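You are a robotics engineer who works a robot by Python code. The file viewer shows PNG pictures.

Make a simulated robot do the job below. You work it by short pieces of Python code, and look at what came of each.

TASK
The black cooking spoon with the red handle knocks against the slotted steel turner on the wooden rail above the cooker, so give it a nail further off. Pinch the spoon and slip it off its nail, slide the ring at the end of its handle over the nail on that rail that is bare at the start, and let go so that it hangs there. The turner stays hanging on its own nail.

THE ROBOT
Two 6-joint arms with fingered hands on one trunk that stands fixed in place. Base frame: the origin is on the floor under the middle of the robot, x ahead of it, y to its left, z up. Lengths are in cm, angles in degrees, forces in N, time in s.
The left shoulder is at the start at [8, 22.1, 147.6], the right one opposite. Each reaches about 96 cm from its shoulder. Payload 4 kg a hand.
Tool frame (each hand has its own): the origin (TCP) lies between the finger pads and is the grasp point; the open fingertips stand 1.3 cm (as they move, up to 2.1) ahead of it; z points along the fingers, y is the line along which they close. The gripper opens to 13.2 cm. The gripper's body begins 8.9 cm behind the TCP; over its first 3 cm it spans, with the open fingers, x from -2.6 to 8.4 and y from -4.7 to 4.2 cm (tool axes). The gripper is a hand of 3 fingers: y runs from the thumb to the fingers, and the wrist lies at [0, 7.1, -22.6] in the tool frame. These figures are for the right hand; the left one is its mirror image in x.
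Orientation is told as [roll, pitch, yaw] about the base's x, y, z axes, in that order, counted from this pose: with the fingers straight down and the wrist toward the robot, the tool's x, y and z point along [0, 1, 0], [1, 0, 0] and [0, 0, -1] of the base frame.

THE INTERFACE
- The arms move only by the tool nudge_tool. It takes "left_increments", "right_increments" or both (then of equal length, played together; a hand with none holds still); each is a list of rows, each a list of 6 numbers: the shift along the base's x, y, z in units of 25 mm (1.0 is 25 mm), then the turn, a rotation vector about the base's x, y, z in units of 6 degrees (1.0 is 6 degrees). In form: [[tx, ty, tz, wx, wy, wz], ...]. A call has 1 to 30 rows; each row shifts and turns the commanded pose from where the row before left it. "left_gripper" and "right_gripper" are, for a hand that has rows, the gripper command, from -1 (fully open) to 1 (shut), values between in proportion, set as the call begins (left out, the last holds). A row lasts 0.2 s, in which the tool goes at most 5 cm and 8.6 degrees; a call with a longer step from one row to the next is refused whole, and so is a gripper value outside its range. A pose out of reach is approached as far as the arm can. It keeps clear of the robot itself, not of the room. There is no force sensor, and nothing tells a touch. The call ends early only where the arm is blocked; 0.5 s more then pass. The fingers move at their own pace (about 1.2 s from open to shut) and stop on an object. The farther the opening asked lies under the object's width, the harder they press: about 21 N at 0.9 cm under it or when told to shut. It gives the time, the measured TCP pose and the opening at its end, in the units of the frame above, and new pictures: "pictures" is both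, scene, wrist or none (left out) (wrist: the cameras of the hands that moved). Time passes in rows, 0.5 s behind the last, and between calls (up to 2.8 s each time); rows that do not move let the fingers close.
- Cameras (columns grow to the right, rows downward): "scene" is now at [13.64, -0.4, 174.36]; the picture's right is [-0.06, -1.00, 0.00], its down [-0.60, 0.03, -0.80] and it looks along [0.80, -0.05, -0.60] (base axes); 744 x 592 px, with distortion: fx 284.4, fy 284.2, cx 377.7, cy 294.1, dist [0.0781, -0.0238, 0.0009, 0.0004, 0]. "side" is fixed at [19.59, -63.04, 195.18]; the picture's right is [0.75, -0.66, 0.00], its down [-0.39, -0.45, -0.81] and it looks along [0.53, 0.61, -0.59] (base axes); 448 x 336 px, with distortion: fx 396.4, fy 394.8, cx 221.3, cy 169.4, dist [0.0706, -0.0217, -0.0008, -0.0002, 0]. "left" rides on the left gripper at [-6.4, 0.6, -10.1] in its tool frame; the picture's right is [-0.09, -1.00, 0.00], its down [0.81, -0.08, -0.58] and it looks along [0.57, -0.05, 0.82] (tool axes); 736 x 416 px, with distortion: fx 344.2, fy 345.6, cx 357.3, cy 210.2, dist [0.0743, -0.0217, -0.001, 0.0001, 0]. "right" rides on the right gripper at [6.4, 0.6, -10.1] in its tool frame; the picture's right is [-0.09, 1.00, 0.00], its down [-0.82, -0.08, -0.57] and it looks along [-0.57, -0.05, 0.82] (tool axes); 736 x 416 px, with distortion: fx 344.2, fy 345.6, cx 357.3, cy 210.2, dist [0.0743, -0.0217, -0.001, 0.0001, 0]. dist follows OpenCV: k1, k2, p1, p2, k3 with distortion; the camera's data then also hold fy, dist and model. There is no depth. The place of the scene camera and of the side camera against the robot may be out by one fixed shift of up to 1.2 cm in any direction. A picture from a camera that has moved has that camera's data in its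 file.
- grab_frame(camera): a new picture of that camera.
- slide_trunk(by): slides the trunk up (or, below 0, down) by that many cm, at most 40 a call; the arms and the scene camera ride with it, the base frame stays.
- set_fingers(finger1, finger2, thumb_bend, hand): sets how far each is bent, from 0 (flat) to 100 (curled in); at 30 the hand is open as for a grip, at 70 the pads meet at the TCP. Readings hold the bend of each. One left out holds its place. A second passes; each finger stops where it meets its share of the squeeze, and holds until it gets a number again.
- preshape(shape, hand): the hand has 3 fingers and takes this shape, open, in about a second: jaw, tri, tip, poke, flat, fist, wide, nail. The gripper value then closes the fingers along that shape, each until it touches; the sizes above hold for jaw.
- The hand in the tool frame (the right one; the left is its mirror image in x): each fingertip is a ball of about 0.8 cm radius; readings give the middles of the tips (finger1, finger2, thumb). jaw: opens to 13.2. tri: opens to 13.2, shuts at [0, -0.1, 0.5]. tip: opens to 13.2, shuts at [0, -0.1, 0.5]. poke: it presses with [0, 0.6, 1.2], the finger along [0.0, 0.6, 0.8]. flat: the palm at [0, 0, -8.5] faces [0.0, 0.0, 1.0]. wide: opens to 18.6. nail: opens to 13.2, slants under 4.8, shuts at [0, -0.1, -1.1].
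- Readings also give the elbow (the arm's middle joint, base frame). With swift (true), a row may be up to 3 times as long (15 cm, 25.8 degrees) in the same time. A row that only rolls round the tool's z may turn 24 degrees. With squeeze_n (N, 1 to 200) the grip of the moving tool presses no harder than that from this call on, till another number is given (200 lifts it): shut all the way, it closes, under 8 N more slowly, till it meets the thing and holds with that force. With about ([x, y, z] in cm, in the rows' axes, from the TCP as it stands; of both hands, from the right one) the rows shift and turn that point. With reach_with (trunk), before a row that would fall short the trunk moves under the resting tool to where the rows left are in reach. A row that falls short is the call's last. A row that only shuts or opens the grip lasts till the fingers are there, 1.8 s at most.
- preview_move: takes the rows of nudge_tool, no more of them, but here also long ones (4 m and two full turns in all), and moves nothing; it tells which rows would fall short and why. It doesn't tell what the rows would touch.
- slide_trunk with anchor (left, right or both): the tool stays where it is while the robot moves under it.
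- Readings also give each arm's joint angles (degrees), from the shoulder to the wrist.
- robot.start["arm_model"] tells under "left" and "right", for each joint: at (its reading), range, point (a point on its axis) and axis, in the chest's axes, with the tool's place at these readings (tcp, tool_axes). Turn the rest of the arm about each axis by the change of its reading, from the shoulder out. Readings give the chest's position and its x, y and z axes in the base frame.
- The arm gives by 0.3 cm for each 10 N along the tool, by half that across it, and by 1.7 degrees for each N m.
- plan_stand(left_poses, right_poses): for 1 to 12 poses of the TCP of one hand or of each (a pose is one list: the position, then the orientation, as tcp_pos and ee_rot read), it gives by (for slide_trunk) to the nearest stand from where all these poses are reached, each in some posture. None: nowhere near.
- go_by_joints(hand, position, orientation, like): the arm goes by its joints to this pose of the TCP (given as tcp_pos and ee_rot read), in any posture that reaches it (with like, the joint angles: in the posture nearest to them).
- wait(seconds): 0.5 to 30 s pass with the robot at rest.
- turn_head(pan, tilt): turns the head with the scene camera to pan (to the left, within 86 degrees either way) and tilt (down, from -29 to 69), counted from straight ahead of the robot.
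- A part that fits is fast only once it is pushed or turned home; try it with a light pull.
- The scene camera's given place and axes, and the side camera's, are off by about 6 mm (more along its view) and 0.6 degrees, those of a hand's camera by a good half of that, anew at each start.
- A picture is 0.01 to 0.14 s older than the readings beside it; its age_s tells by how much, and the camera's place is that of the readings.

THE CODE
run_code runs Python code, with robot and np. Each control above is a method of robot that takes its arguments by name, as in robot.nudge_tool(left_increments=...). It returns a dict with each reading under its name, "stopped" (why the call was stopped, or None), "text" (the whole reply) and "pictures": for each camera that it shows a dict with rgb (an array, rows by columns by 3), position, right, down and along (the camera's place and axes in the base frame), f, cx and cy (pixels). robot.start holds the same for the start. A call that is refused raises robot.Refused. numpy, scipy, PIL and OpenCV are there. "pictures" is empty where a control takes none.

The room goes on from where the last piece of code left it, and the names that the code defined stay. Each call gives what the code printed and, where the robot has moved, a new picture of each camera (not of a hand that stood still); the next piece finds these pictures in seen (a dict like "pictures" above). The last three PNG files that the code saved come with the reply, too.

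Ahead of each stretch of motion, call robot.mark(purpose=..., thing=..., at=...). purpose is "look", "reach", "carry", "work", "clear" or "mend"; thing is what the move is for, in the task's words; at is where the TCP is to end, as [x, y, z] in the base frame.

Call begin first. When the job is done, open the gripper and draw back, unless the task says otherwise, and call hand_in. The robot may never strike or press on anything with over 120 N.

Request:
begin()

```text
The code runs in /workdir/runs/start0.
t: 0.0
left_tcp_pos: [53.29, 68.71, 108.56]
left_ee_rot: [21.3, -19.4, -3.7]
left_finger_gap: 13.2
left_shape: jaw
left_bend: [30.0, 30.0, 30.0]
left_fingertips: [[-1.26, 7.4, 0.51], [1.17, 7.44, 0.51], [-0.11, -7.55, 0.39]]
left_joint angles: [41.0, 37.1, 0.0, 77.7, -30.4, -115.4, -47.0]
left_elbow: [27.37, 38.74, 120.08]
right_tcp_pos: [25.51, -22.45, 158.77]
right_ee_rot: [0.0, 0.1, 0.1]
right_finger_gap: 13.21
right_shape: jaw
right_bend: [30.0, 30.0, 30.0]
right_fingertips: [[1.26, 7.41, 0.55], [-1.2, 7.41, 0.56], [0.08, -7.55, 0.42]]
right_joint angles: [1.1, 87.6, 0.0, 121.9, 0.8, 110.7, -0.6]
right_elbow: [45.61, -22.86, 149.63]
trunk travel left (down, up): [-72.9, 11.1]
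chest position: [0.47, 0.12, 147.65]
chest axes: [[1.0, -0.0002, -0.0029], [0.0002, 1.0, -0.0011], [0.0029, 0.0011, 1.0]]
head pan, tilt: [-3.3, 36.6]
at 0 s; pictures: scene, right, left, side
```

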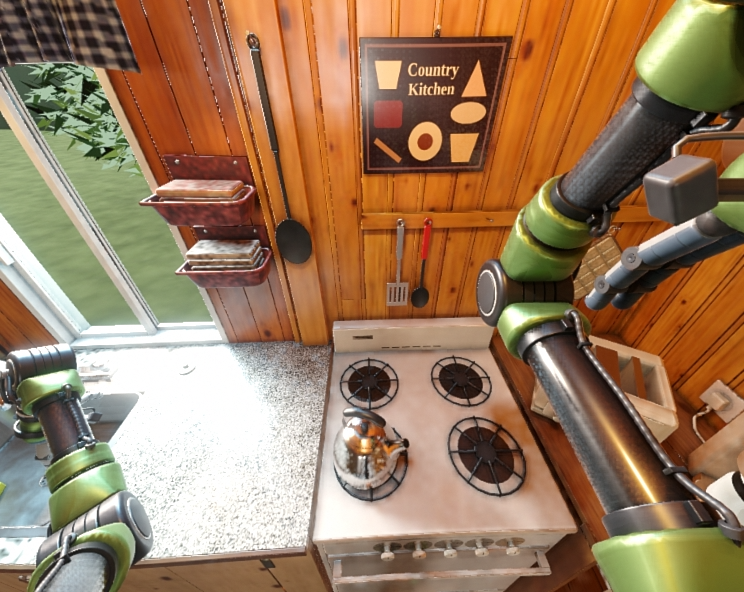

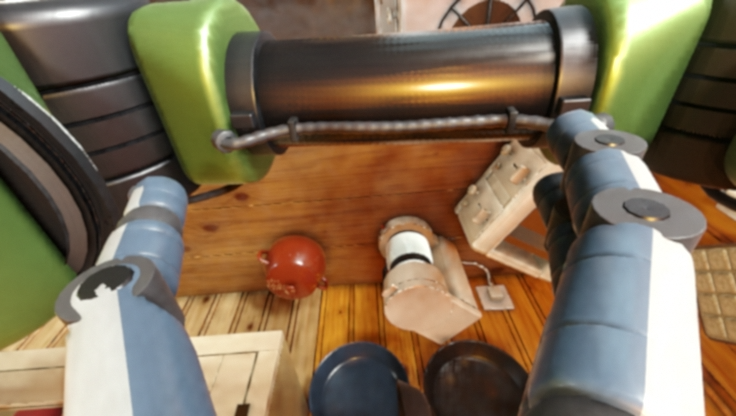

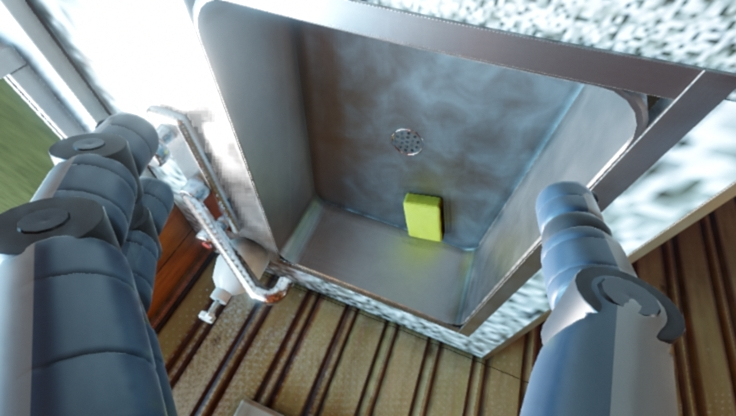

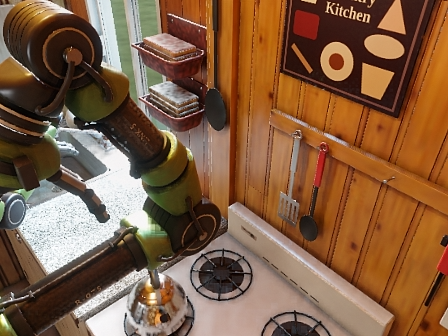

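```python
import cv2, json
from PIL import Image
S=robot.start
print(S.keys())
for k,v in S['pictures'].items():
    print(k,{a:(b if a!='rgb' else b.shape) for a,b in v.items()})
print(S['arm_model'])
def crop(p,x0,y0,x1,y1,s,name):
    im=p['rgb'][y0:y1,x0:x1]
    im=cv2.resize(im,None,fx=s,fy=s,interpolation=cv2.INTER_CUBIC)
    Image.fromarray(im).save(name)
crop(S['pictures']['scene'],350,190,530,320,6,'a.png')
crop(S['pictures']['side'],260,100,448,260,6,'b.png')
```

```text
dict_keys(['stopped', 'text', 't', 'left_tcp_pos', 'left_ee_rot', 'left_finger_gap', 'left_shape', 'left_bend', 'left_fingertips', 'left_joint angles', 'left_elbow', 'right_tcp_pos', 'right_ee_rot', 'right_finger_gap', 'right_shape', 'right_bend', 'right_fingertips', 'right_joint angles', 'right_elbow', 'trunk travel left (down, up)', 'chest position', 'chest axes', 'head pan, tilt', 'pictures', 'arm_model'])
scene {'position': array([ 13.64,  -0.4 , 174.36]), 'right': array([-0.0571, -0.9984,  0.0012]), 'down': array([-0.5978,  0.0332, -0.8009]), 'along': array([ 0.7996, -0.0464, -0.5988]), 'f': 284.4, 'cx': 377.7, 'cy': 294.1, 'fy': 284.2, 'dist': array([ 0.0781, -0.0238,  0.0009,  0.0004,  0.    ]), 'model': 'radial', 'age_s': 0.034, 'rgb': (592, 744, 3)}
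right {'position': array([ 26.09, -15.91, 168.88]), 'right': array([ 0.9957, -0.0926, -0.0019]), 'down': array([-0.0745, -0.8135,  0.5769]), 'along': array([-0.055 , -0.5742, -0.8169]), 'f': 344.2, 'cx': 357.3, 'cy': 210.2, 'fy': 345.6, 'dist': array([ 0.0743, -0.0217, -0.001 ,  0.0001,  0.    ]), 'model': 'radial', 'age_s': 0.049, 'rgb': (416, 736, 3)}
left {'position': array([ 50.84,  59.18, 115.35]), 'right': array([-0.931 , -0.0255, -0.3642]), 'down': array([-0.3129,  0.5698,  0.7598]), 'along': array([ 0.1881,  0.8214, -0.5385]), 'f': 344.2, 'cx': 357.3, 'cy': 210.2, 'fy': 345.6, 'dist': array([ 0.0743, -0.0217, -0.001 ,  0.0001,  0.    ]), 'model': 'radial', 'age_s': 0.026, 'rgb': (416, 736, 3)}
side {'position': array([ 19.59, -63.04, 195.18]), 'right': array([ 0.7549, -0.6559,  0.    ]), 'down': array([-0.3883, -0.4469, -0.8059]), 'along': array([ 0.5286,  0.6083, -0.5921]), 'f': 396.4, 'cx': 221.3, 'cy': 169.4, 'fy': 394.8, 'dist': array([ 0.0706, -0.0217, -0.0008, -0.0002,  0.    ]), 'model': 'radial', 'age_s': 0.045, 'rgb': (336, 448, 3)}
{'left': {'at': [41.03, 37.14, 0.0, 77.74, -30.37, -115.35, -47.05], 'range': [[-107.0, 107.0], [-66.0, 124.0], [0.0, 0.0], [2.0, 147.0], [-164.0, 164.0], [-115.0, 115.0], [-172.0, 172.0]], 'point': [[7.54, 21.92, 10.42], [7.57, 21.93, 0.06], [12.72, 26.39, -8.89], [27.01, 38.8, -27.47], [35.7, 46.37, -26.27], [51.58, 60.21, -16.43], [49.18, 62.35, -22.65]], 'axis': [[-0.0029, -0.0011, 1.0], [0.6565, -0.7543, 0.0011], [0.0, 0.0, 0.0], [0.6565, -0.7543, 0.0011], [-0.6831, -0.5951, -0.4233], [0.7282, -0.5107, -0.4571], [0.343, -0.3059, 0.8882]], 'slides': [False, False, False, False, False, False, False], 'tcp': [52.61, 68.46, -38.56], 'tool_axes': [[-0.0619, 0.9361, 0.3463], [0.9385, -0.0635, 0.3395], [0.3398, 0.346, -0.8746]]},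 'right': {'at': [1.11, 87.6, 0.0, 121.85, 0.75, 110.67, -0.58], 'range': [[-107.0, 107.0], [-66.0, 124.0], [0.0, 0.0], [2.0, 147.0], [-164.0, 164.0], [-115.0, 115.0], [-172.0, 172.0]], 'point': [[7.54, -22.25, 10.37], [7.57, -22.24, 0.01], [18.81, -22.46, -0.43], [45.18, -22.97, 2.34], [43.07, -22.94, 13.73], [31.58, -22.74, 33.95], [27.1, -22.74, 28.57]], 'axis': [[0.0029, 0.0011, -1.0], [-0.0193, -0.9998, -0.0011], [0.0, 0.0, 0.0], [-0.0193, -0.9998, -0.0011], [-0.4941, 0.0086, 0.8693], [-0.008, -1.0, 0.0054], [-0.639, 0.001, -0.7692]], 'slides': [False, False, False, False, False, False, False], 'tcp': [24.62, -22.72, 11.35], 'tool_axes': [[0.0001, 1.0, 0.0012], [1.0, -0.0001, 0.0049], [0.0049, 0.0012, -1.0]]}}
at 0 s; pictures: a.png, b.png
```

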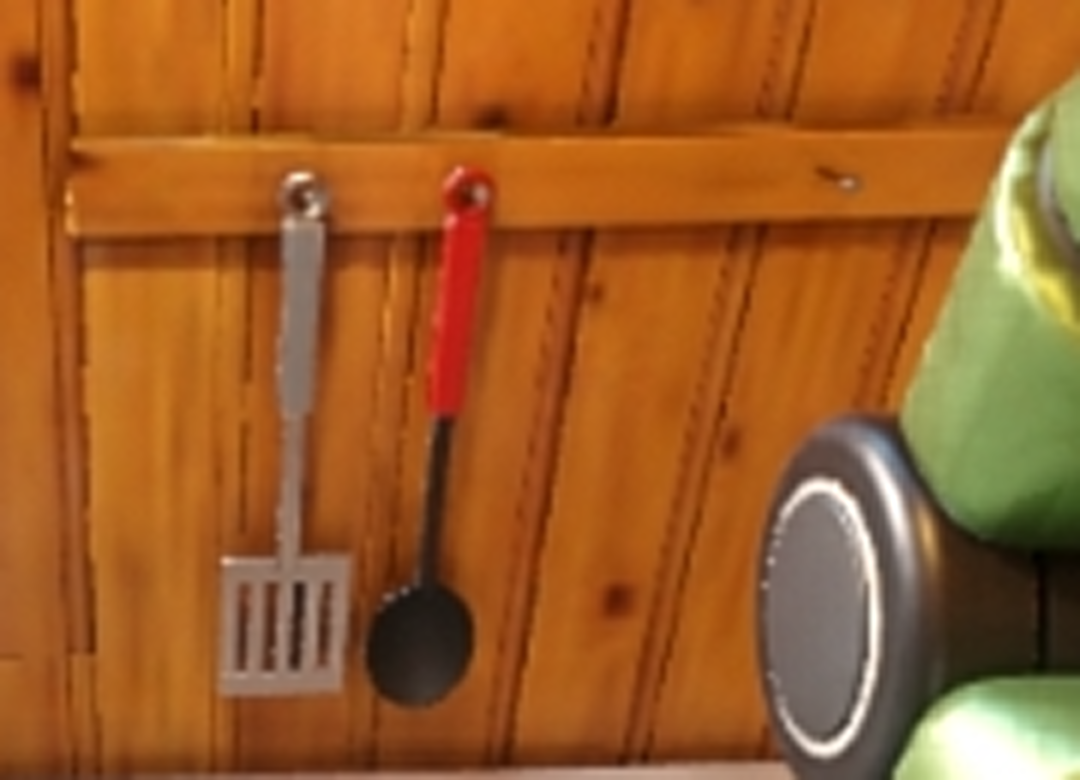

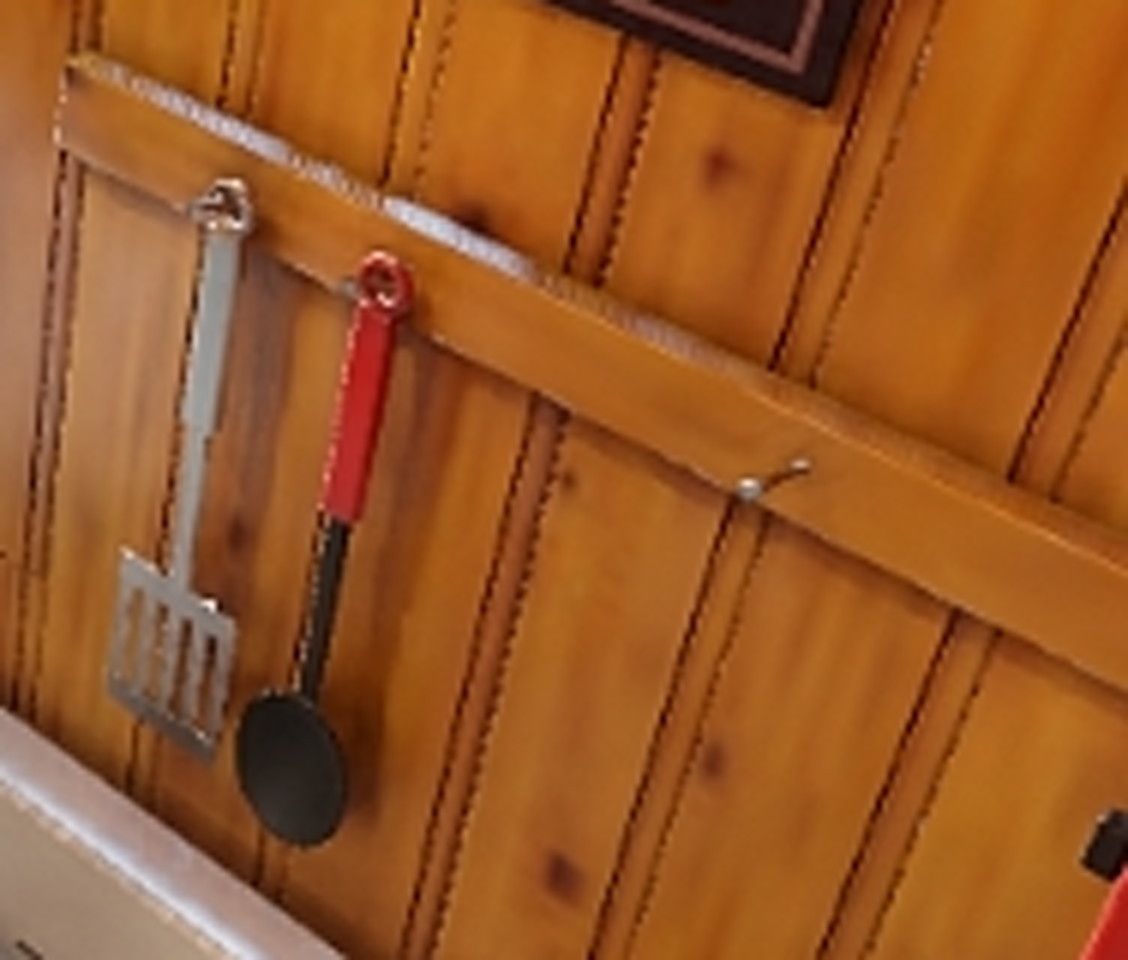

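```python
def K(p): return np.array([[p['f'],0,p['cx']],[0,p.get('fy',p['f']),p['cy']],[0,0,1]])
def Rc(p):
    R=np.array([p['right'],p['down'],p['along']]).T
    u,s,vt=np.linalg.svd(R); return u@vt
def ray(p,uv):
    n=cv2.undistortPoints(np.array([[uv]],float),K(p),np.array(p['dist'],float))[0,0]
    d=Rc(p)@np.array([n[0],n[1],1]); return np.array(p['position'],float),d/np.linalg.norm(d)
def proj(p,X):
    X=np.atleast_2d(np.array(X,float)); c=(X-p['position'])@Rc(p)
    uv,_=cv2.projectPoints(c,np.zeros(3),np.zeros(3),K(p),np.array(p['dist'],float)); return uv[:,0]
def tri(obs):
    A=np.zeros((3,3));b=np.zeros(3)
    rs=[ray(p,uv) for p,uv in obs]
    for o,d in rs:
        M=np.eye(3)-np.outer(d,d);A+=M;b+=M@o
    X=np.linalg.solve(A,b)
    return X,[round(float(np.linalg.norm(np.cross(X-o,d))),2) for o,d in rs]
sc=S['pictures']['scene'];sd=S['pictures']['side']
def A_(x,y): return (350+(x+.5)/6-.5,190+(y+.5)/6-.5)
def B_(x,y): return (260+(x+.5)/6-.5,100+(y+.5)/6-.5)
pts={'barehead':((848,183),(749,489)),'barebase':((820,171),(803,465)),'sring':((467,190),(383,282)),'shead':((480,192),(347,289)),'tring':((303,195),(227,205)),
'redend':((443,415),(340,520)),'bowl':((420,645),(292,768)),'bowlbot':((413,708),(298,847)),'railTL':((72,142),(68,68)),'railBL':((72,236),(58,145)),'turnBL':((221,694),(108,690)),'turnBR':((341,692),(212,762))}
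P={}
for k,(a,b) in pts.items():
    P[k],e=tri([(sc,A_(*a)),(sd,B_(*b))]);print(k,P[k].round(2),e)
g=robot.grab_frame(camera='scene'); print(g.keys())
```

```text
barehead [ 88.09 -35.82 143.44] [0.49, 0.49]
barebase [ 91.63 -35.97 142.69] [0.58, 0.58]
sring [ 90.35 -18.78 142.73] [0.49, 0.49]
shead [ 87.86 -18.82 143.58] [0.41, 0.41]
tring [ 90.1  -10.96 142.83] [0.52, 0.52]
redend [ 90.24 -18.85 130.65] [0.47, 0.47]
bowl [ 89.83 -18.89 116.06] [0.51, 0.51]
bowlbot [ 91.02 -19.22 110.36] [0.43, 0.43]
railTL [ 91.65  -0.28 144.76] [0.27, 0.27]
railBL [ 9.167e+01 -3.000e-02  1.404e+02] [0.55, 0.55]
turnBL [ 89.94  -7.67 112.96] [0.56, 0.56]
turnBR [ 89.74 -14.54 113.07] [0.64, 0.64]
dict_keys(['stopped', 'text', 'taken', 'pictures'])
at 0 s; pictures: none, as the robot has not moved
```

```python
from scipy.spatial.transform import Rotation as Rot
R0=np.array([[0,1,0],[1,0,0],[0,0,-1]],float).T
def rpy2R(r): return Rot.from_euler('xyz',r,degrees=True).as_matrix()@R0
print(rpy2R(S['left_ee_rot']).T.round(3))
RG=rpy2R([90,0,-90]);print(RG.T.round(2))
cmd={'p':np.array(S['right_tcp_pos'],float),'R':rpy2R(S['right_ee_rot'])}
def ease(n):
    t=np.linspace(0,1,n+1); 
    v=np.minimum(1,np.minimum((np.arange(n)+0.7)/2.5,(n-np.arange(n)-0.3)/2.5)); s=np.r_[0,np.cumsum(v)]; return s/s[-1]
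def rows_to(p,R,n,p0=None,R0_=None):
    p0=cmd['p'] if p0 is None else p0; Ra=cmd['R'] if R0_ is None else R0_
    rv=np.degrees(Rot.from_matrix(R@Ra.T).as_rotvec()); dp=np.array(p,float)-p0
    ds=np.diff(ease(n))
    return [list(map(float,np.r_[dp*d/2.5,rv*d/6])) for d in ds]
pA=np.array([68,-27,149.])
r1=rows_to(pA,RG,20)
print(np.abs(np.array(r1)).max(0), max(np.linalg.norm(r[3:])*6 for r in r1))
r2=rows_to([90,-18.8,138],RG,5,pA,RG)
r3=rows_to([85,-35.9,139],RG,4,np.array([90,-18.8,138]),RG)
print(robot.preview_move(right_increments=r1+r2+r3)['text'])
print(robot.plan_stand(right_poses=[[68,-27,149,90,0,-90],[90,-18.8,138,90,0,-90],[90,-35.9,138,90,0,-90]])['text'])
# forward kinematics model
AM=S['arm_model']['right']
def fk(q):
    T=np.eye(4);pts=[]
    for i in range(7):
        a=np.array(AM['axis'][i],float);pt=np.array(AM['point'][i],float)
        pts.append((T@np.r_[pt,1])[:3])
        if np.linalg.norm(a)<.5: continue
        Rm=Rot.from_rotvec(a/np.linalg.norm(a)*np.radians(q[i]-AM['at'][i])).as_matrix()
        Ti=np.eye(4);Ti[:3,:3]=Rm;Ti[:3,3]=pt-Rm@pt;T=T@Ti
    c=np.array(S['chest position'])
    return (T@np.r_[AM['tcp'],1])[:3]+c,T[:3,:3]@np.array(AM['tool_axes']).T,np.array(pts)+c
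from scipy.optimize import least_squares
def ik(p,R,q0):
    idx=[0,1,3,4,5,6]
    def f(x):
        q=np.zeros(7);q[idx]=x;a,b,_=fk(q);return np.r_[a-p,30*Rot.from_matrix(b@R.T).as_rotvec()]
    r=least_squares(f,np.array(q0)[idx]);q=np.zeros(7);q[idx]=r.x;return q,r.cost
def sim(rows,q,p,R):
    for r in rows:
        p=p+2.5*np.array(r[:3]);R=Rot.from_rotvec(np.radians(6*np.array(r[3:]))).as_matrix()@R
        q,c=ik(p,R,q);pts=fk(q)[2]
        print(p.round(1),q.round(0),round(c,3),'elb',pts[3].round(0),'wr',pts[5].round(0))
sim(r1+r2+r3,S['right_joint angles'],cmd['p'],cmd['R'])
```

```text
[[-0.06   0.938  0.343]
 [ 0.941 -0.061  0.332]
 [ 0.332  0.343 -0.879]]
[[ 0.  0.  1.]
 [ 0. -1.  0.]
 [ 1.  0. -0.]]
[0.9484375  0.1015625  0.21808036 0.64460963 0.64460963 0.6457337 ] 6.702875957225052
right hand would fall short: row 2, 3, 4, 5, 6, 7, 8, 9, 10, 11, 12, 13, 14, 15, 16, 17, 18, 19, 20, 21, 22, 23, 24, 25, 26, 27, 28, 29 (row 2: joint 5 at its end (1 is at the shoulder); short by 0.4 cm and 1.0 degrees; another posture of the arm reaches the last pose; with reach_with the robot looks for a place from which the rows are in reach)
right fingertips at the last pose, as now bent (base frame): [[85.3, -43.3, 140.2], [85.3, -43.3, 137.8], [85.2, -28.4, 139.0]]
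by: -10.0
[ 26.2 -22.5 158.6] [  2.  87.   0. 121.  -0. 113.  -2.] 0.0 elb [ 46. -23. 149.] wr [ 33. -23. 181.]
[ 27.8 -22.7 158.2] [  5.  86.   0. 121.  -2. 116.  -5.] 0.0 elb [ 46. -26. 149.] wr [ 33. -25. 181.]
[ 30.2 -22.9 157.7] [ 10.  85.   0. 120.  -6. 121. -10.] 0.0 elb [ 45. -29. 148.] wr [ 34. -27. 181.]
[ 32.5 -23.2 157.2] [ 14.  83.   0. 120. -11. 125. -15.] 0.0 elb [ 45. -31. 147.] wr [ 34. -29. 180.]
[ 34.9 -23.5 156.6] [ 17.  82.   0. 121. -17. 128. -22.] 0.0 elb [ 44. -33. 146.] wr [ 35. -31. 179.]
[ 37.3 -23.7 156.1] [ 20.  80.   0. 121. -24. 130. -29.] 0.0 elb [ 43. -35. 145.] wr [ 35. -32. 178.]
[ 39.6 -24.  155.5] [ 23.  77.   0. 122. -32. 132. -36.] 0.0 elb [ 43. -37. 143.] wr [ 36. -34. 177.]
[ 42.  -24.2 155. ] [ 25.  74.   0. 123. -40. 132. -44.] 0.0 elb [ 42. -38. 141.] wr [ 36. -35. 175.]
[ 44.4 -24.5 154.4] [ 26.  71.   0. 124. -49. 132. -51.] 0.0 elb [ 41. -38. 139.] wr [ 36. -36. 173.]
[ 46.8 -24.7 153.9] [ 28.  68.   0. 125. -58. 131. -59.] 0.0 elb [ 40. -39. 137.] wr [ 36. -37. 171.]
[ 49.1 -25.  153.3] [ 28.  64.   0. 127. -67. 129. -66.] 0.0 elb [ 39. -39. 135.] wr [ 37. -38. 169.]
[ 51.5 -25.2 152.8] [ 28.  60.   0. 128. -75. 126. -73.] 0.0 elb [ 38. -38. 132.] wr [ 37. -38. 167.]
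[ 53.9 -25.5 152.2] [ 28.  56.   0. 129. -84. 122. -79.] 0.0 elb [ 37. -38. 130.] wr [ 38. -38. 164.]
[ 56.2 -25.7 151.7] [ 27.  52.   0. 130. -92. 117. -85.] 0.0 elb [ 36. -37. 128.] wr [ 39. -38. 162.]
[ 58.6 -26.  151.2] [ 26.  48.   0. 130. -99. 111. -91.] 0.0 elb [ 35. -35. 125.] wr [ 40. -38. 159.]
[ 61.  -26.2 150.6] [  24.   43.    0.  130. -106.  105.  -96.] 0.0 elb [ 34. -34. 123.] wr [ 41. -37. 157.]
[ 63.4 -26.5 150.1] [  22.   39.    0.  130. -112.   97. -100.] 0.0 elb [ 33. -32. 121.] wr [ 42. -36. 154.]
[ 65.7 -26.8 149.5] [  20.   36.    0.  128. -117.   88. -104.] 0.0 elb [ 32. -31. 120.] wr [ 44. -35. 151.]
[ 67.3 -26.9 149.2] [  18.   34.    0.  127. -120.   82. -107.] 0.0 elb [ 31. -30. 119.] wr [ 45. -34. 150.]
[ 68. -27. 149.] [  18.   33.    0.  126. -121.   79. -108.] 0.0 elb [ 31. -29. 118.] wr [ 45. -34. 149.]
[ 70.1 -26.2 147.9] [  16.   33.    0.  123. -122.   77. -110.] 0.0 elb [ 31. -28. 118.] wr [ 48. -33. 148.]
[ 75.2 -24.3 145.4] [  12.   34.    0.  114. -124.   71. -117.] 0.0 elb [ 32. -27. 119.] wr [ 53. -31. 145.]
[ 82.8 -21.5 141.6] [   7.   37.    0.   98. -123.   61. -126.] 0.0 elb [ 34. -25. 120.] wr [ 60. -29. 142.]
[ 87.9 -19.6 139.1] [   5.   41.    0.   85. -121.   55. -134.] 0.0 elb [ 36. -24. 122.] wr [ 65. -27. 139.]
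[ 90.  -18.8 138. ] [   4.   43.    0.   79. -119.   52. -138.] 0.0 elb [ 37. -24. 123.] wr [ 67. -26. 138.]
[ 89.3 -21.3 138.1] [   6.   43.    0.   80. -118.   54. -138.] 0.0 elb [ 36. -25. 123.] wr [ 67. -28. 138.]
[ 87.5 -27.3 138.5] [  12.   42.    0.   83. -114.   60. -139.] 0.0 elb [ 35. -28. 122.] wr [ 65. -34. 138.]
[ 85.7 -33.4 138.9] [  18.   42.    0.   83. -109.   65. -141.] 0.0 elb [ 35. -31. 122.] wr [ 63. -40. 139.]
[ 85.  -35.9 139. ] [  21.   42.    0.   83. -108.   67. -141.] 0.0 elb [ 34. -32. 122.] wr [ 62. -43. 139.]
at 0 s; pictures: scene, side
```

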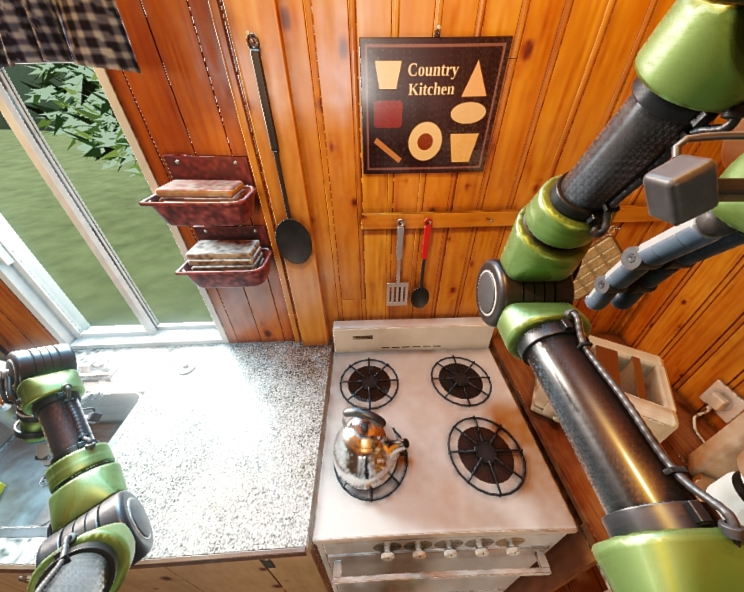

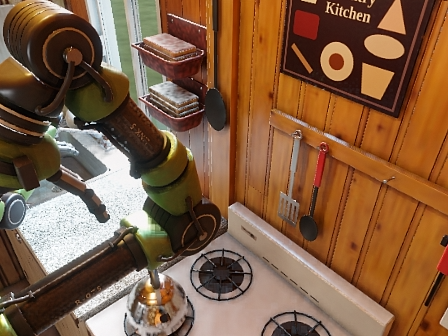

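```python
q0=np.array(S['right_joint angles'],float)
qA,_=ik(pA,RG,[18,33,0,126,-121,79,-108])
def jpath(q0,q1,n,pend,Rend,f=None):
    s=ease(n);ps=[];Rs=[]
    for t in s:
        q=q0+(q1-q0)*t
        if f: q=f(q,t)
        a,b,_=fk(q);ps.append(a);Rs.append(b)
    e0=cmd['p']-ps[0];e1=pend-ps[-1]
    w0=Rot.from_matrix(cmd['R']@Rs[0].T).as_rotvec();w1=Rot.from_matrix(Rend@Rs[-1].T).as_rotvec()
    ps=[p+e0*(1-t)+e1*t for p,t in zip(ps,s)];Rs=[Rot.from_rotvec(w0*(1-t)+w1*t).as_matrix()@R for R,t in zip(Rs,s)]
    return [list(map(float,np.r_[(ps[i+1]-ps[i])/2.5,np.degrees(Rot.from_matrix(Rs[i+1]@Rs[i].T).as_rotvec())/6])) for i in range(n)]
r1=jpath(q0,qA,22,pA,RG)
print(max(np.linalg.norm(r[3:])*6 for r in r1),max(np.linalg.norm(r[:3])*2.5 for r in r1))
sim(r1,q0,cmd['p'],cmd['R'])
r2=rows_to([90,-18.8,138],RG,4,pA,RG)
r3=rows_to([89,-35.9,139],RG,3,np.array([90,-18.8,138]),RG)
print(robot.preview_move(right_increments=r1+r2+r3)['text'])
for ps in ([68,-27,149,90,0,-90],[90,-18.8,138,90,0,-90],[90,-35.9,138,90,0,-90]):
    print(robot.plan_stand(right_poses=[ps])['text'])
```

```text
8.255507904323142 3.8761095091553766
[ 25.5 -21.8 158.6] [  1.  86.   0. 122.  -1. 111.  -2.] 0.0 elb [ 46. -23. 149.] wr [ 33. -23. 181.]
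[ 25.5 -20.1 158.2] [  1.  84.   0. 122.  -5. 110.  -6.] 0.0 elb [ 46. -23. 148.] wr [ 34. -23. 180.]
[ 25.9 -17.6 157.9] [  2.  82.   0. 122. -11. 108. -11.] 0.0 elb [ 46. -24. 146.] wr [ 35. -23. 179.]
[ 26.7 -15.2 157.8] [  3.  79.   0. 122. -18. 107. -16.] 0.0 elb [ 46. -24. 144.] wr [ 37. -24. 178.]
[ 28.  -12.8 157.9] [  4.  76.   0. 122. -24. 105. -22.] 0.0 elb [ 45. -25. 143.] wr [ 38. -24. 176.]
[ 29.6 -10.7 158.2] [  5.  74.   0. 123. -30. 103. -27.] 0.0 elb [ 45. -25. 141.] wr [ 39. -25. 175.]
[ 31.7  -8.9 158.5] [  6.  71.   0. 123. -36. 102. -33.] 0.0 elb [ 45. -26. 139.] wr [ 40. -25. 173.]
[ 34.2  -7.4 158.8] [  7.  68.   0. 123. -42. 100. -38.] 0.0 elb [ 44. -26. 137.] wr [ 41. -26. 172.]
[ 37.   -6.3 159.1] [  7.  66.   0. 123. -48.  98. -44.] 0.0 elb [ 43. -27. 136.] wr [ 42. -27. 170.]
[ 40.   -5.6 159.2] [  8.  63.   0. 124. -54.  97. -49.] 0.0 elb [ 43. -27. 134.] wr [ 43. -27. 168.]
[ 43.3  -5.4 159.3] [  9.  60.   0. 124. -60.  95. -54.] 0.0 elb [ 42. -28. 132.] wr [ 43. -28. 167.]
[ 46.7  -5.8 159.1] [ 10.  57.   0. 124. -66.  94. -60.] 0.0 elb [ 41. -28. 131.] wr [ 44. -29. 165.]
[ 50.1  -6.6 158.8] [ 11.  55.   0. 124. -72.  92. -65.] 0.0 elb [ 40. -28. 129.] wr [ 45. -29. 163.]
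[ 53.4  -8.  158.2] [ 12.  52.   0. 125. -78.  90. -70.] 0.0 elb [ 39. -29. 128.] wr [ 45. -30. 162.]
[ 56.5  -9.8 157.5] [ 13.  49.   0. 125. -84.  89. -76.] 0.0 elb [ 38. -29. 126.] wr [ 45. -30. 160.]
[ 59.4 -12.  156.4] [ 13.  47.   0. 125. -90.  87. -81.] 0.0 elb [ 37. -29. 125.] wr [ 46. -31. 158.]
[ 62.  -14.6 155.2] [ 14.  44.   0. 125. -97.  86. -86.] 0.0 elb [ 36. -29. 123.] wr [ 46. -32. 156.]
[ 64.1 -17.5 153.8] [  15.   41.    0.  126. -103.   84.  -92.] 0.0 elb [ 35. -29. 122.] wr [ 46. -32. 154.]
[ 65.9 -20.6 152.3] [  16.   38.    0.  126. -109.   82.  -97.] 0.0 elb [ 33. -29. 121.] wr [ 46. -33. 153.]
[ 67.2 -23.8 150.7] [  17.   36.    0.  126. -115.   81. -103.] 0.0 elb [ 32. -29. 119.] wr [ 46. -34. 151.]
[ 67.8 -26.1 149.5] [  17.   34.    0.  126. -119.   80. -106.] 0.0 elb [ 31. -29. 119.] wr [ 45. -34. 150.]
[ 68. -27. 149.] [  18.   33.    0.  126. -121.   79. -108.] 0.0 elb [ 31. -29. 118.] wr [ 45. -34. 149.]
every row is in reach
right fingertips at the last pose, as now bent (base frame): [[89.3, -43.4, 140.3], [89.3, -43.4, 137.9], [89.3, -28.5, 139.1]]
by: 0.0
by: -10.0
by: -10.0
at 0 s; pictures: scene, side
```

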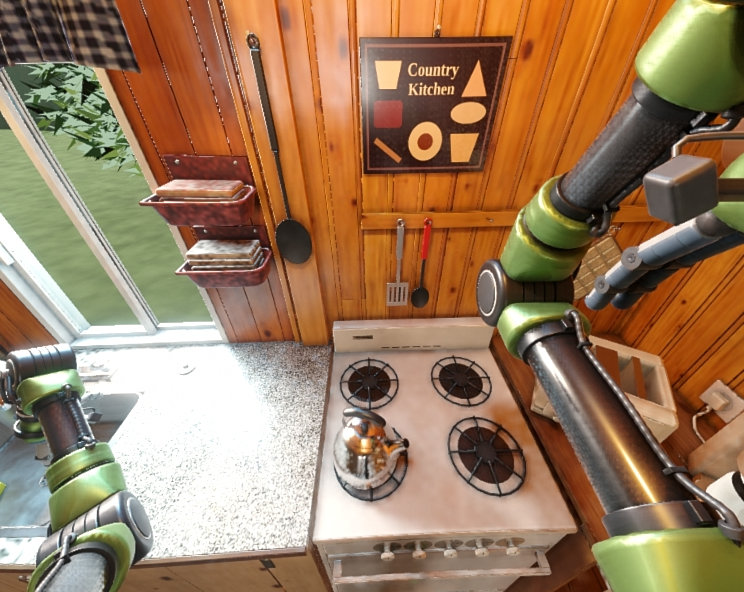

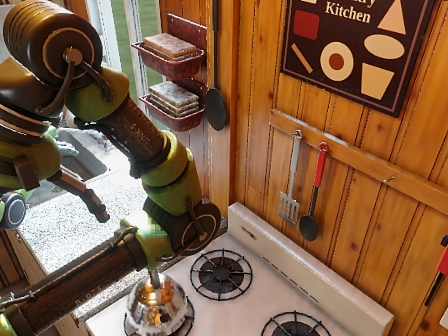

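```python
def path2rows(ps,Rs): return [list(map(float,np.r_[(ps[i+1]-ps[i])/2.5,np.degrees(Rot.from_matrix(Rs[i+1]@Rs[i].T).as_rotvec())/6])) for i in range(len(ps)-1)]
def mk(n,k):
    s=ease(n);ps=[];Rs=[]
    for t in s:
        a=t+k*t*(1-t); b=t-k*t*(1-t)
        R=Rot.from_euler('y',-90*a,degrees=True).as_matrix()@R0@Rot.from_euler('z',-90*b,degrees=True).as_matrix()
        Rs.append(R);ps.append(cmd['p']+(pA-cmd['p'])*t)
    Rs[0]=cmd['R']
    return path2rows(ps,Rs),Rs[-1]
for k in (0.6,0.9):
    r1,Re=mk(24,k);print(k,Re.T.round(2).tolist(),max(np.linalg.norm(r[3:])*6 for r in r1))
    sim(r1,q0,cmd['p'],cmd['R'])
```

```text
0.6 [[-0.0, 0.0, -1.0], [0.0, 1.0, 0.0], [1.0, 0.0, -0.0]] 6.544563829744465
[ 26.1 -22.5 158.6] [  1.  87.   0. 122.   1. 113.  -1.] 0.0 elb [ 46. -23. 150.] wr [ 32. -22. 181.]
[ 27.4 -22.6 158.3] [  1.  88.   0. 122.   2. 116.  -1.] 0.0 elb [ 46. -23. 150.] wr [ 32. -22. 182.]
[ 29.3 -22.9 157.9] [  1.  88.   0. 123.   3. 122.  -2.] 0.0 elb [ 46. -23. 150.] wr [ 31. -22. 181.]
[ 31.2 -23.1 157.5] [  0.  88.   0. 124.   5. 127.  -2.] 0.0 elb [ 46. -22. 150.] wr [ 31. -22. 181.]
[ 33.2 -23.3 157. ] [  0.  87.   0. 126.   7. 131.  -2.] 0.0 elb [ 46. -22. 150.] wr [ 30. -22. 180.]
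[ 35.1 -23.5 156.6] [ -0.  86.   0. 127.  10. 136.  -1.] 0.0 elb [ 46. -22. 149.] wr [ 30. -22. 180.]
[ 37.1 -23.7 156.1] [ -0.  85.   0. 129.  14. 141.   1.] 0.0 elb [ 46. -22. 148.] wr [ 30. -22. 179.]
[ 39.  -23.9 155.7] [ -1.  83.   0. 131.  19. 146.   4.] 0.0 elb [ 46. -22. 147.] wr [ 30. -22. 177.]
[ 40.9 -24.1 155.2] [ -1.  81.   0. 133.  27. 150.   9.] 0.0 elb [ 46. -21. 145.] wr [ 30. -22. 176.]
[ 42.9 -24.3 154.8] [ -2.  78.   0. 135.  37. 154.  17.] 0.0 elb [ 45. -21. 144.] wr [ 30. -21. 174.]
[ 44.8 -24.5 154.3] [ -2.  75.   0. 137.  51. 156.  29.] 0.0 elb [ 45. -21. 142.] wr [ 30. -21. 173.]
[ 46.8 -24.7 153.9] [ -3.  71.   0. 139.  68. 158.  44.] 0.0 elb [ 45. -20. 139.] wr [ 31. -21. 171.]
[ 48.7 -24.9 153.4] [ -3.  68.   0. 140.  87. 156.  61.] 0.0 elb [ 44. -20. 137.] wr [ 31. -21. 169.]
[ 50.6 -25.1 153. ] [ -4.  64.   0. 142. 103. 153.  76.] 0.0 elb [ 43. -20. 134.] wr [ 32. -21. 167.]
[ 52.6 -25.3 152.5] [ -4.  59.   0. 142. 116. 147.  86.] 0.0 elb [ 42. -20. 132.] wr [ 33. -20. 165.]
[ 54.5 -25.6 152.1] [ -4.  55.   0. 142. 124. 140.  93.] 0.0 elb [ 41. -20. 129.] wr [ 34. -20. 163.]
[ 56.4 -25.8 151.7] [ -4.  50.   0. 142. 130. 132.  97.] 0.0 elb [ 39. -20. 127.] wr [ 35. -20. 161.]
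[ 58.4 -26.  151.2] [ -5.  46.   0. 141. 133. 123. 100.] 0.0 elb [ 38. -20. 125.] wr [ 37. -20. 159.]
[ 60.3 -26.2 150.8] [ -4.  42.   0. 140. 136. 114. 102.] 0.0 elb [ 36. -20. 123.] wr [ 38. -20. 157.]
[ 62.3 -26.4 150.3] [ -4.  39.   0. 138. 137. 104. 103.] 0.0 elb [ 34. -20. 121.] wr [ 40. -20. 155.]
[ 64.2 -26.6 149.9] [ -4.  36.   0. 136. 137.  95. 103.] 0.0 elb [ 33. -20. 120.] wr [ 42. -20. 153.]
[ 66.1 -26.8 149.4] [ -4.  33.   0. 133. 136.  85. 103.] 0.0 elb [ 32. -21. 119.] wr [ 44. -20. 151.]
[ 67.5 -26.9 149.1] [ -3.  32.   0. 131. 136.  79. 103.] 0.0 elb [ 31. -21. 118.] wr [ 45. -20. 150.]
[ 68. -27. 149.] [ -3.  32.   0. 130. 135.  77. 103.] 0.0 elb [ 31. -21. 118.] wr [ 45. -20. 149.]
0.9 [[-0.0, 0.0, -1.0], [0.0, 1.0, 0.0], [1.0, 0.0, -0.0]] 7.364319516951123
[ 26.1 -22.5 158.6] [  1.  87.   0. 122.   1. 113.  -0.] 0.0 elb [ 46. -23. 150.] wr [ 32. -22. 181.]
[ 27.4 -22.6 158.3] [  1.  88.   0. 122.   1. 117.  -1.] 0.0 elb [ 46. -23. 150.] wr [ 32. -23. 182.]
[ 29.3 -22.9 157.9] [  1.  89.   0. 124.   2. 122.  -1.] 0.0 elb [ 46. -23. 151.] wr [ 30. -23. 182.]
[ 31.2 -23.1 157.5] [  2.  89.   0. 126.   3. 127.  -2.] 0.0 elb [ 46. -23. 151.] wr [ 30. -23. 181.]
[ 33.2 -23.3 157. ] [  2.  88.   0. 128.   4. 133.  -2.] 0.0 elb [ 46. -23. 150.] wr [ 29. -23. 180.]
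[ 35.1 -23.5 156.6] [  2.  87.   0. 130.   6. 138.  -2.] 0.0 elb [ 46. -23. 150.] wr [ 28. -23. 179.]
[ 37.1 -23.7 156.1] [  1.  85.   0. 132.   9. 143.  -1.] 0.0 elb [ 46. -23. 148.] wr [ 28. -23. 178.]
[ 39.  -23.9 155.7] [  1.  83.   0. 135.  13. 148.   2.] 0.0 elb [ 46. -23. 147.] wr [ 28. -23. 176.]
[ 40.9 -24.1 155.2] [  1.  81.   0. 137.  20. 153.   6.] 0.0 elb [ 46. -23. 145.] wr [ 28. -22. 175.]
[ 42.9 -24.3 154.8] [  0.  77.   0. 140.  30. 158.  15.] 0.0 elb [ 45. -22. 143.] wr [ 28. -22. 173.]
[ 44.8 -24.5 154.3] [ -0.  74.   0. 142.  47. 161.  30.] 0.0 elb [ 45. -22. 141.] wr [ 28. -22. 171.]
[ 46.8 -24.7 153.9] [ -1.  70.   0. 143.  71. 163.  52.] 0.0 elb [ 45. -21. 139.] wr [ 29. -22. 169.]
[ 48.7 -24.9 153.4] [ -2.  66.   0. 144.  96. 161.  75.] 0.0 elb [ 44. -21. 136.] wr [ 30. -21. 167.]
[ 50.6 -25.1 153. ] [ -2.  61.   0. 145. 114. 155.  91.] 0.0 elb [ 43. -21. 133.] wr [ 31. -21. 165.]
[ 52.6 -25.3 152.5] [ -3.  57.   0. 146. 125. 148. 100.] 0.0 elb [ 41. -20. 130.] wr [ 32. -21. 163.]
[ 54.5 -25.6 152.1] [ -3.  52.   0. 145. 131. 140. 105.] 0.0 elb [ 40. -20. 128.] wr [ 33. -21. 161.]
[ 56.4 -25.8 151.7] [ -4.  48.   0. 144. 135. 131. 108.] 0.0 elb [ 38. -20. 125.] wr [ 35. -20. 159.]
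[ 58.4 -26.  151.2] [ -4.  44.   0. 143. 137. 121. 109.] 0.0 elb [ 37. -20. 123.] wr [ 36. -20. 158.]
[ 60.3 -26.2 150.8] [ -4.  40.   0. 141. 138. 112. 109.] 0.0 elb [ 35. -20. 121.] wr [ 38. -20. 156.]
[ 62.3 -26.4 150.3] [ -4.  37.   0. 139. 138. 103. 108.] 0.0 elb [ 34. -20. 120.] wr [ 40. -20. 154.]
[ 64.2 -26.6 149.9] [ -4.  35.   0. 136. 138.  94. 107.] 0.0 elb [ 33. -20. 119.] wr [ 42. -20. 152.]
[ 66.1 -26.8 149.4] [ -4.  33.   0. 133. 136.  85. 105.] 0.0 elb [ 32. -21. 118.] wr [ 44. -20. 151.]
[ 67.5 -26.9 149.1] [ -3.  32.   0. 131. 136.  79. 104.] 0.0 elb [ 31. -21. 118.] wr [ 45. -20. 149.]
[ 68. -27. 149.] [ -3.  32.   0. 130. 135.  77. 103.] 0.0 elb [ 31. -21. 118.] wr [ 45. -20. 149.]
at 0 s; pictures: none, as the robot has not moved
```

```python
def f(q,t):
    q=q.copy();b=4*t*(1-t);q[0]+=15*b;q[5]+=11*b;return q
r1=jpath(q0,qA,22,pA,RG,f)
print(max(np.linalg.norm(r[3:])*6 for r in r1),max(np.linalg.norm(r[:3])*2.5 for r in r1))
sim(r1,q0,cmd['p'],cmd['R'])
print(robot.preview_move(right_increments=r1+r2+r3)['text'])
```

```text
8.117741472393075 2.920261731228428
[ 25.7 -22.  158.5] [  2.  86.   0. 122.  -1. 111.  -2.] 0.0 elb [ 46. -23. 149.] wr [ 33. -23. 181.]
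[ 26.4 -21.  157.9] [  4.  84.   0. 122.  -5. 112.  -6.] 0.0 elb [ 46. -25. 148.] wr [ 34. -24. 180.]
[ 27.7 -19.7 157.3] [  8.  82.   0. 122. -11. 112. -11.] 0.0 elb [ 45. -27. 146.] wr [ 35. -26. 179.]
[ 29.3 -18.5 156.8] [ 11.  79.   0. 122. -18. 112. -16.] 0.0 elb [ 45. -29. 144.] wr [ 36. -27. 178.]
[ 31.3 -17.5 156.4] [ 13.  76.   0. 122. -24. 112. -22.] 0.0 elb [ 44. -31. 143.] wr [ 37. -29. 176.]
[ 33.5 -16.7 156.1] [ 16.  74.   0. 123. -30. 112. -27.] 0.0 elb [ 44. -32. 141.] wr [ 38. -31. 175.]
[ 35.9 -16.2 156. ] [ 18.  71.   0. 123. -36. 111. -33.] 0.0 elb [ 43. -34. 139.] wr [ 39. -32. 173.]
[ 38.5 -16.  155.8] [ 20.  68.   0. 123. -42. 110. -38.] 0.0 elb [ 42. -35. 137.] wr [ 39. -34. 172.]
[ 41.2 -16.1 155.7] [ 22.  66.   0. 123. -48. 109. -43.] 0.0 elb [ 41. -35. 136.] wr [ 40. -35. 170.]
[ 44.  -16.4 155.6] [ 23.  63.   0. 124. -54. 108. -49.] 0.0 elb [ 40. -36. 134.] wr [ 40. -36. 168.]
[ 46.8 -17.  155.4] [ 24.  60.   0. 124. -60. 106. -54.] 0.0 elb [ 39. -36. 132.] wr [ 41. -37. 167.]
[ 49.6 -17.7 155.2] [ 25.  57.   0. 124. -66. 104. -60.] 0.0 elb [ 39. -36. 131.] wr [ 41. -37. 165.]
[ 52.4 -18.7 154.9] [ 25.  55.   0. 124. -72. 102. -65.] 0.0 elb [ 38. -36. 129.] wr [ 42. -38. 163.]
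[ 55.  -19.8 154.5] [ 25.  52.   0. 125. -78. 100. -70.] 0.0 elb [ 37. -36. 128.] wr [ 42. -38. 162.]
[ 57.5 -21.  154. ] [ 25.  49.   0. 125. -84.  98. -76.] 0.0 elb [ 36. -35. 126.] wr [ 43. -38. 160.]
[ 59.9 -22.3 153.3] [ 25.  47.   0. 125. -91.  95. -81.] 0.0 elb [ 35. -35. 125.] wr [ 43. -38. 158.]
[ 62.  -23.5 152.6] [ 24.  44.   0. 125. -97.  93. -86.] 0.0 elb [ 34. -34. 123.] wr [ 44. -38. 156.]
[ 63.9 -24.6 151.8] [  23.   41.    0.  126. -103.   89.  -92.] 0.0 elb [ 33. -33. 122.] wr [ 44. -37. 154.]
[ 65.6 -25.7 150.9] [  21.   38.    0.  126. -109.   86.  -97.] 0.0 elb [ 33. -32. 121.] wr [ 45. -36. 153.]
[ 66.9 -26.5 149.9] [  20.   36.    0.  126. -115.   83. -103.] 0.0 elb [ 32. -30. 119.] wr [ 45. -35. 151.]
[ 67.7 -26.9 149.3] [  18.   34.    0.  126. -119.   80. -106.] 0.0 elb [ 31. -30. 119.] wr [ 45. -34. 149.]
[ 68. -27. 149.] [  18.   33.    0.  126. -121.   79. -108.] 0.0 elb [ 31. -29. 118.] wr [ 45. -34. 149.]
every row is in reach
right fingertips at the last pose, as now bent (base frame): [[89.4, -43.4, 140.3], [89.4, -43.4, 137.9], [89.3, -28.5, 139.1]]
at 0 s; pictures: scene, side
```

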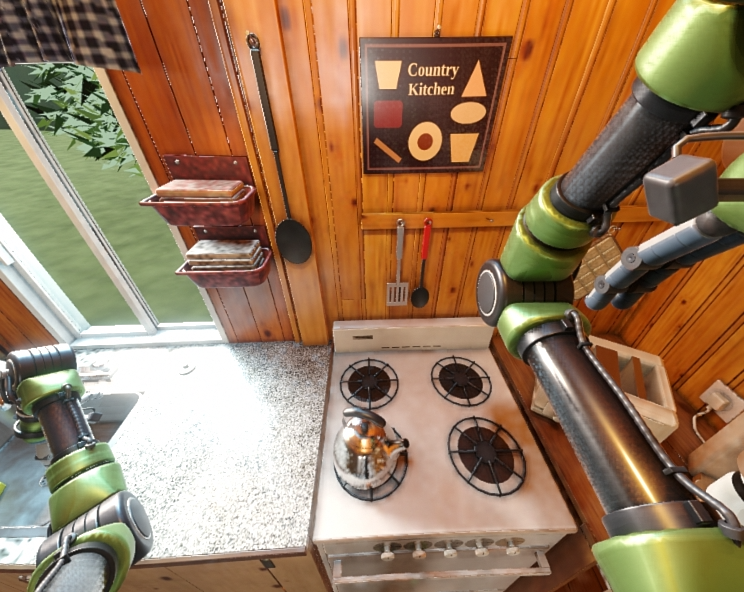

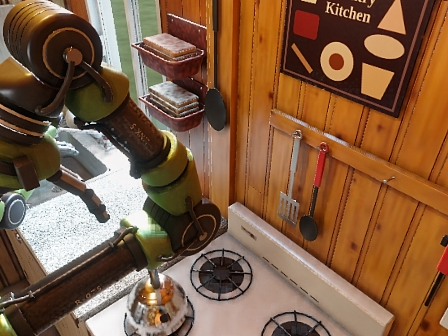

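```python
pA=np.array([73,-26.5,146.])
qA,_=ik(pA,RG,qA)
r1=jpath(q0,qA,23,pA,RG,f)
print(max(np.linalg.norm(r[3:])*6 for r in r1))
pv=robot.preview_move(right_increments=r1)['text'];print(pv)
LOG={}
def run(rows,name,**kw):
    r=robot.nudge_tool(right_increments=rows,**kw)
    for w in rows:
        cmd['p']=cmd['p']+2.5*np.array(w[:3]);cmd['R']=Rot.from_rotvec(np.radians(6*np.array(w[3:]))).as_matrix()@cmd['R']
    LOG[name]=r
    print('stopped',r['stopped'],'cmd',cmd['p'].round(2))
    for k in ('t','right_tcp_pos','right_ee_rot','right_finger_gap','right_fingertips','right_bend','right_joint angles','chest position'): print(k,r[k])
    return r
if 'every row' in pv:
    robot.mark(purpose='reach',thing='black cooking spoon with the red handle',at=pA.tolist())
    r=run(r1,'A',right_gripper=0.24)
```

```text
7.958504392490231
every row is in reach
right fingertips at the last pose, as now bent (base frame): [[73.4, -34.0, 147.3], [73.4, -34.0, 144.9], [73.3, -19.1, 146.1]]
stopped None cmd [ 73.  -26.5 146. ]
t 6.0
right_tcp_pos [73.03, -26.66, 146.14]
right_ee_rot [90.0, 0.3, -90.1]
right_finger_gap 5.06
right_fingertips [[1.23, 3.22, 0.45], [-1.23, 3.34, 0.57], [0.02, -3.42, 0.39]]
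right_bend [55.0, 55.0, 55.0]
right_joint angles [15.5, 32.8, 0.0, 117.8, -120.9, 73.6, -114.8]
chest position [0.48, 0.07, 147.65]
at 6 s; pictures: scene, right, side
```

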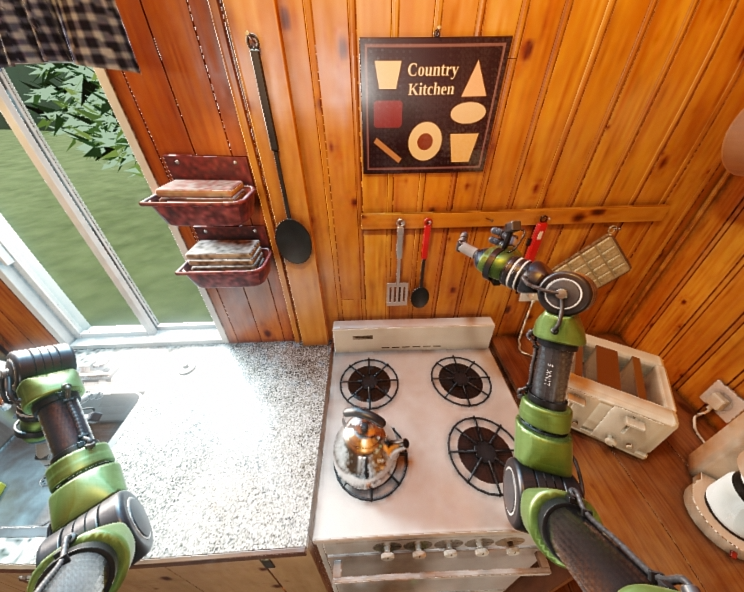

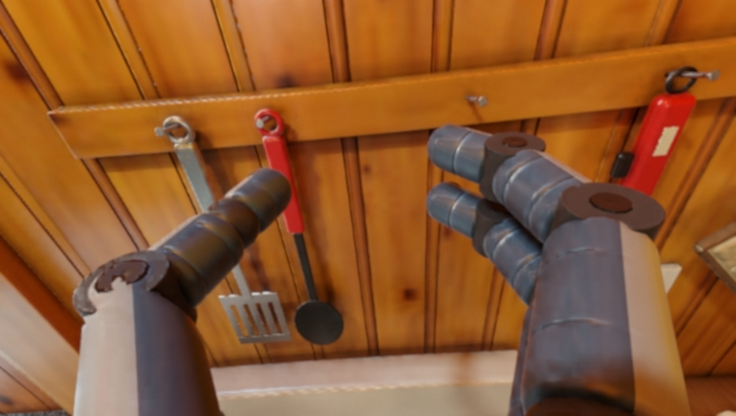

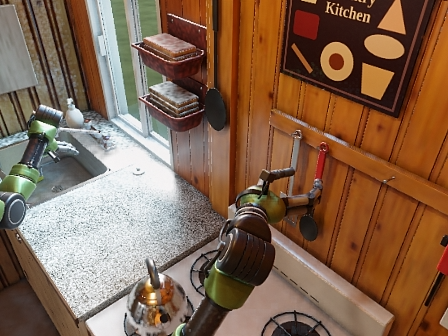

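```python
def cp(p): return {k:(np.array(v) if k in('rgb','position','right','down','along','dist') else v) for k,v in p.items()}
PA={k:cp(v) for k,v in seen.items()}
print({a:b for a,b in PA['right'].items() if a!='rgb'})
def avg(cam,n=6):
    fs=[robot.grab_frame(camera=cam)['pictures'][cam] for i in range(n)]
    p=cp(fs[-1]);p['rgb']=np.mean([f['rgb'].astype(float) for f in fs],0).round().astype(np.uint8)
    return p
hA=avg('right');scA=avg('scene');sdA=avg('side')
print({a:b for a,b in hA.items() if a!='rgb'})
crop(hA,140,90,320,250,6,'a.png');crop(hA,440,70,520,130,12,'b.png');crop(scA,350,190,690,320,4,'c.png')
for k in P: print(k,proj(hA,P[k]).round(1))
```

```text
{'position': array([ 62.87, -27.1 , 152.4 ]), 'right': array([-0.0024, -0.9955, -0.0953]), 'down': array([-0.5752,  0.0793, -0.8141]), 'along': array([ 0.818 ,  0.0528, -0.5728]), 'f': 344.2, 'cx': 357.3, 'cy': 210.2, 'fy': 345.6, 'dist': array([ 0.0743, -0.0217, -0.001 ,  0.0001,  0.    ]), 'model': 'radial', 'age_s': 0.048}
{'position': array([ 62.87, -27.1 , 152.4 ]), 'right': array([-0.0024, -0.9955, -0.0953]), 'down': array([-0.5752,  0.0793, -0.8141]), 'along': array([ 0.818 ,  0.0528, -0.5728]), 'f': 344.2, 'cx': 357.3, 'cy': 210.2, 'fy': 345.6, 'dist': array([ 0.0743, -0.0217, -0.001 ,  0.0001,  0.    ]), 'model': 'radial', 'age_s': 0.048}
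barehead [[488.5 100.3]]
barebase [[475.7  95.5]]
sring [[266.6 120.9]]
shead [[257.1 122.1]]
tring [[170.  128.6]]
redend [[296.6 235.9]]
bowl [[319.1 328.7]]
bowlbot [[328.7 347.3]]
railTL [[ 37.  108.5]]
railBL [[ 66.5 157.5]]
turnBL [[237.5 349.1]]
turnBR [[289.2 346.2]]
at 6 s; pictures: a.png, b.png, c.png
```

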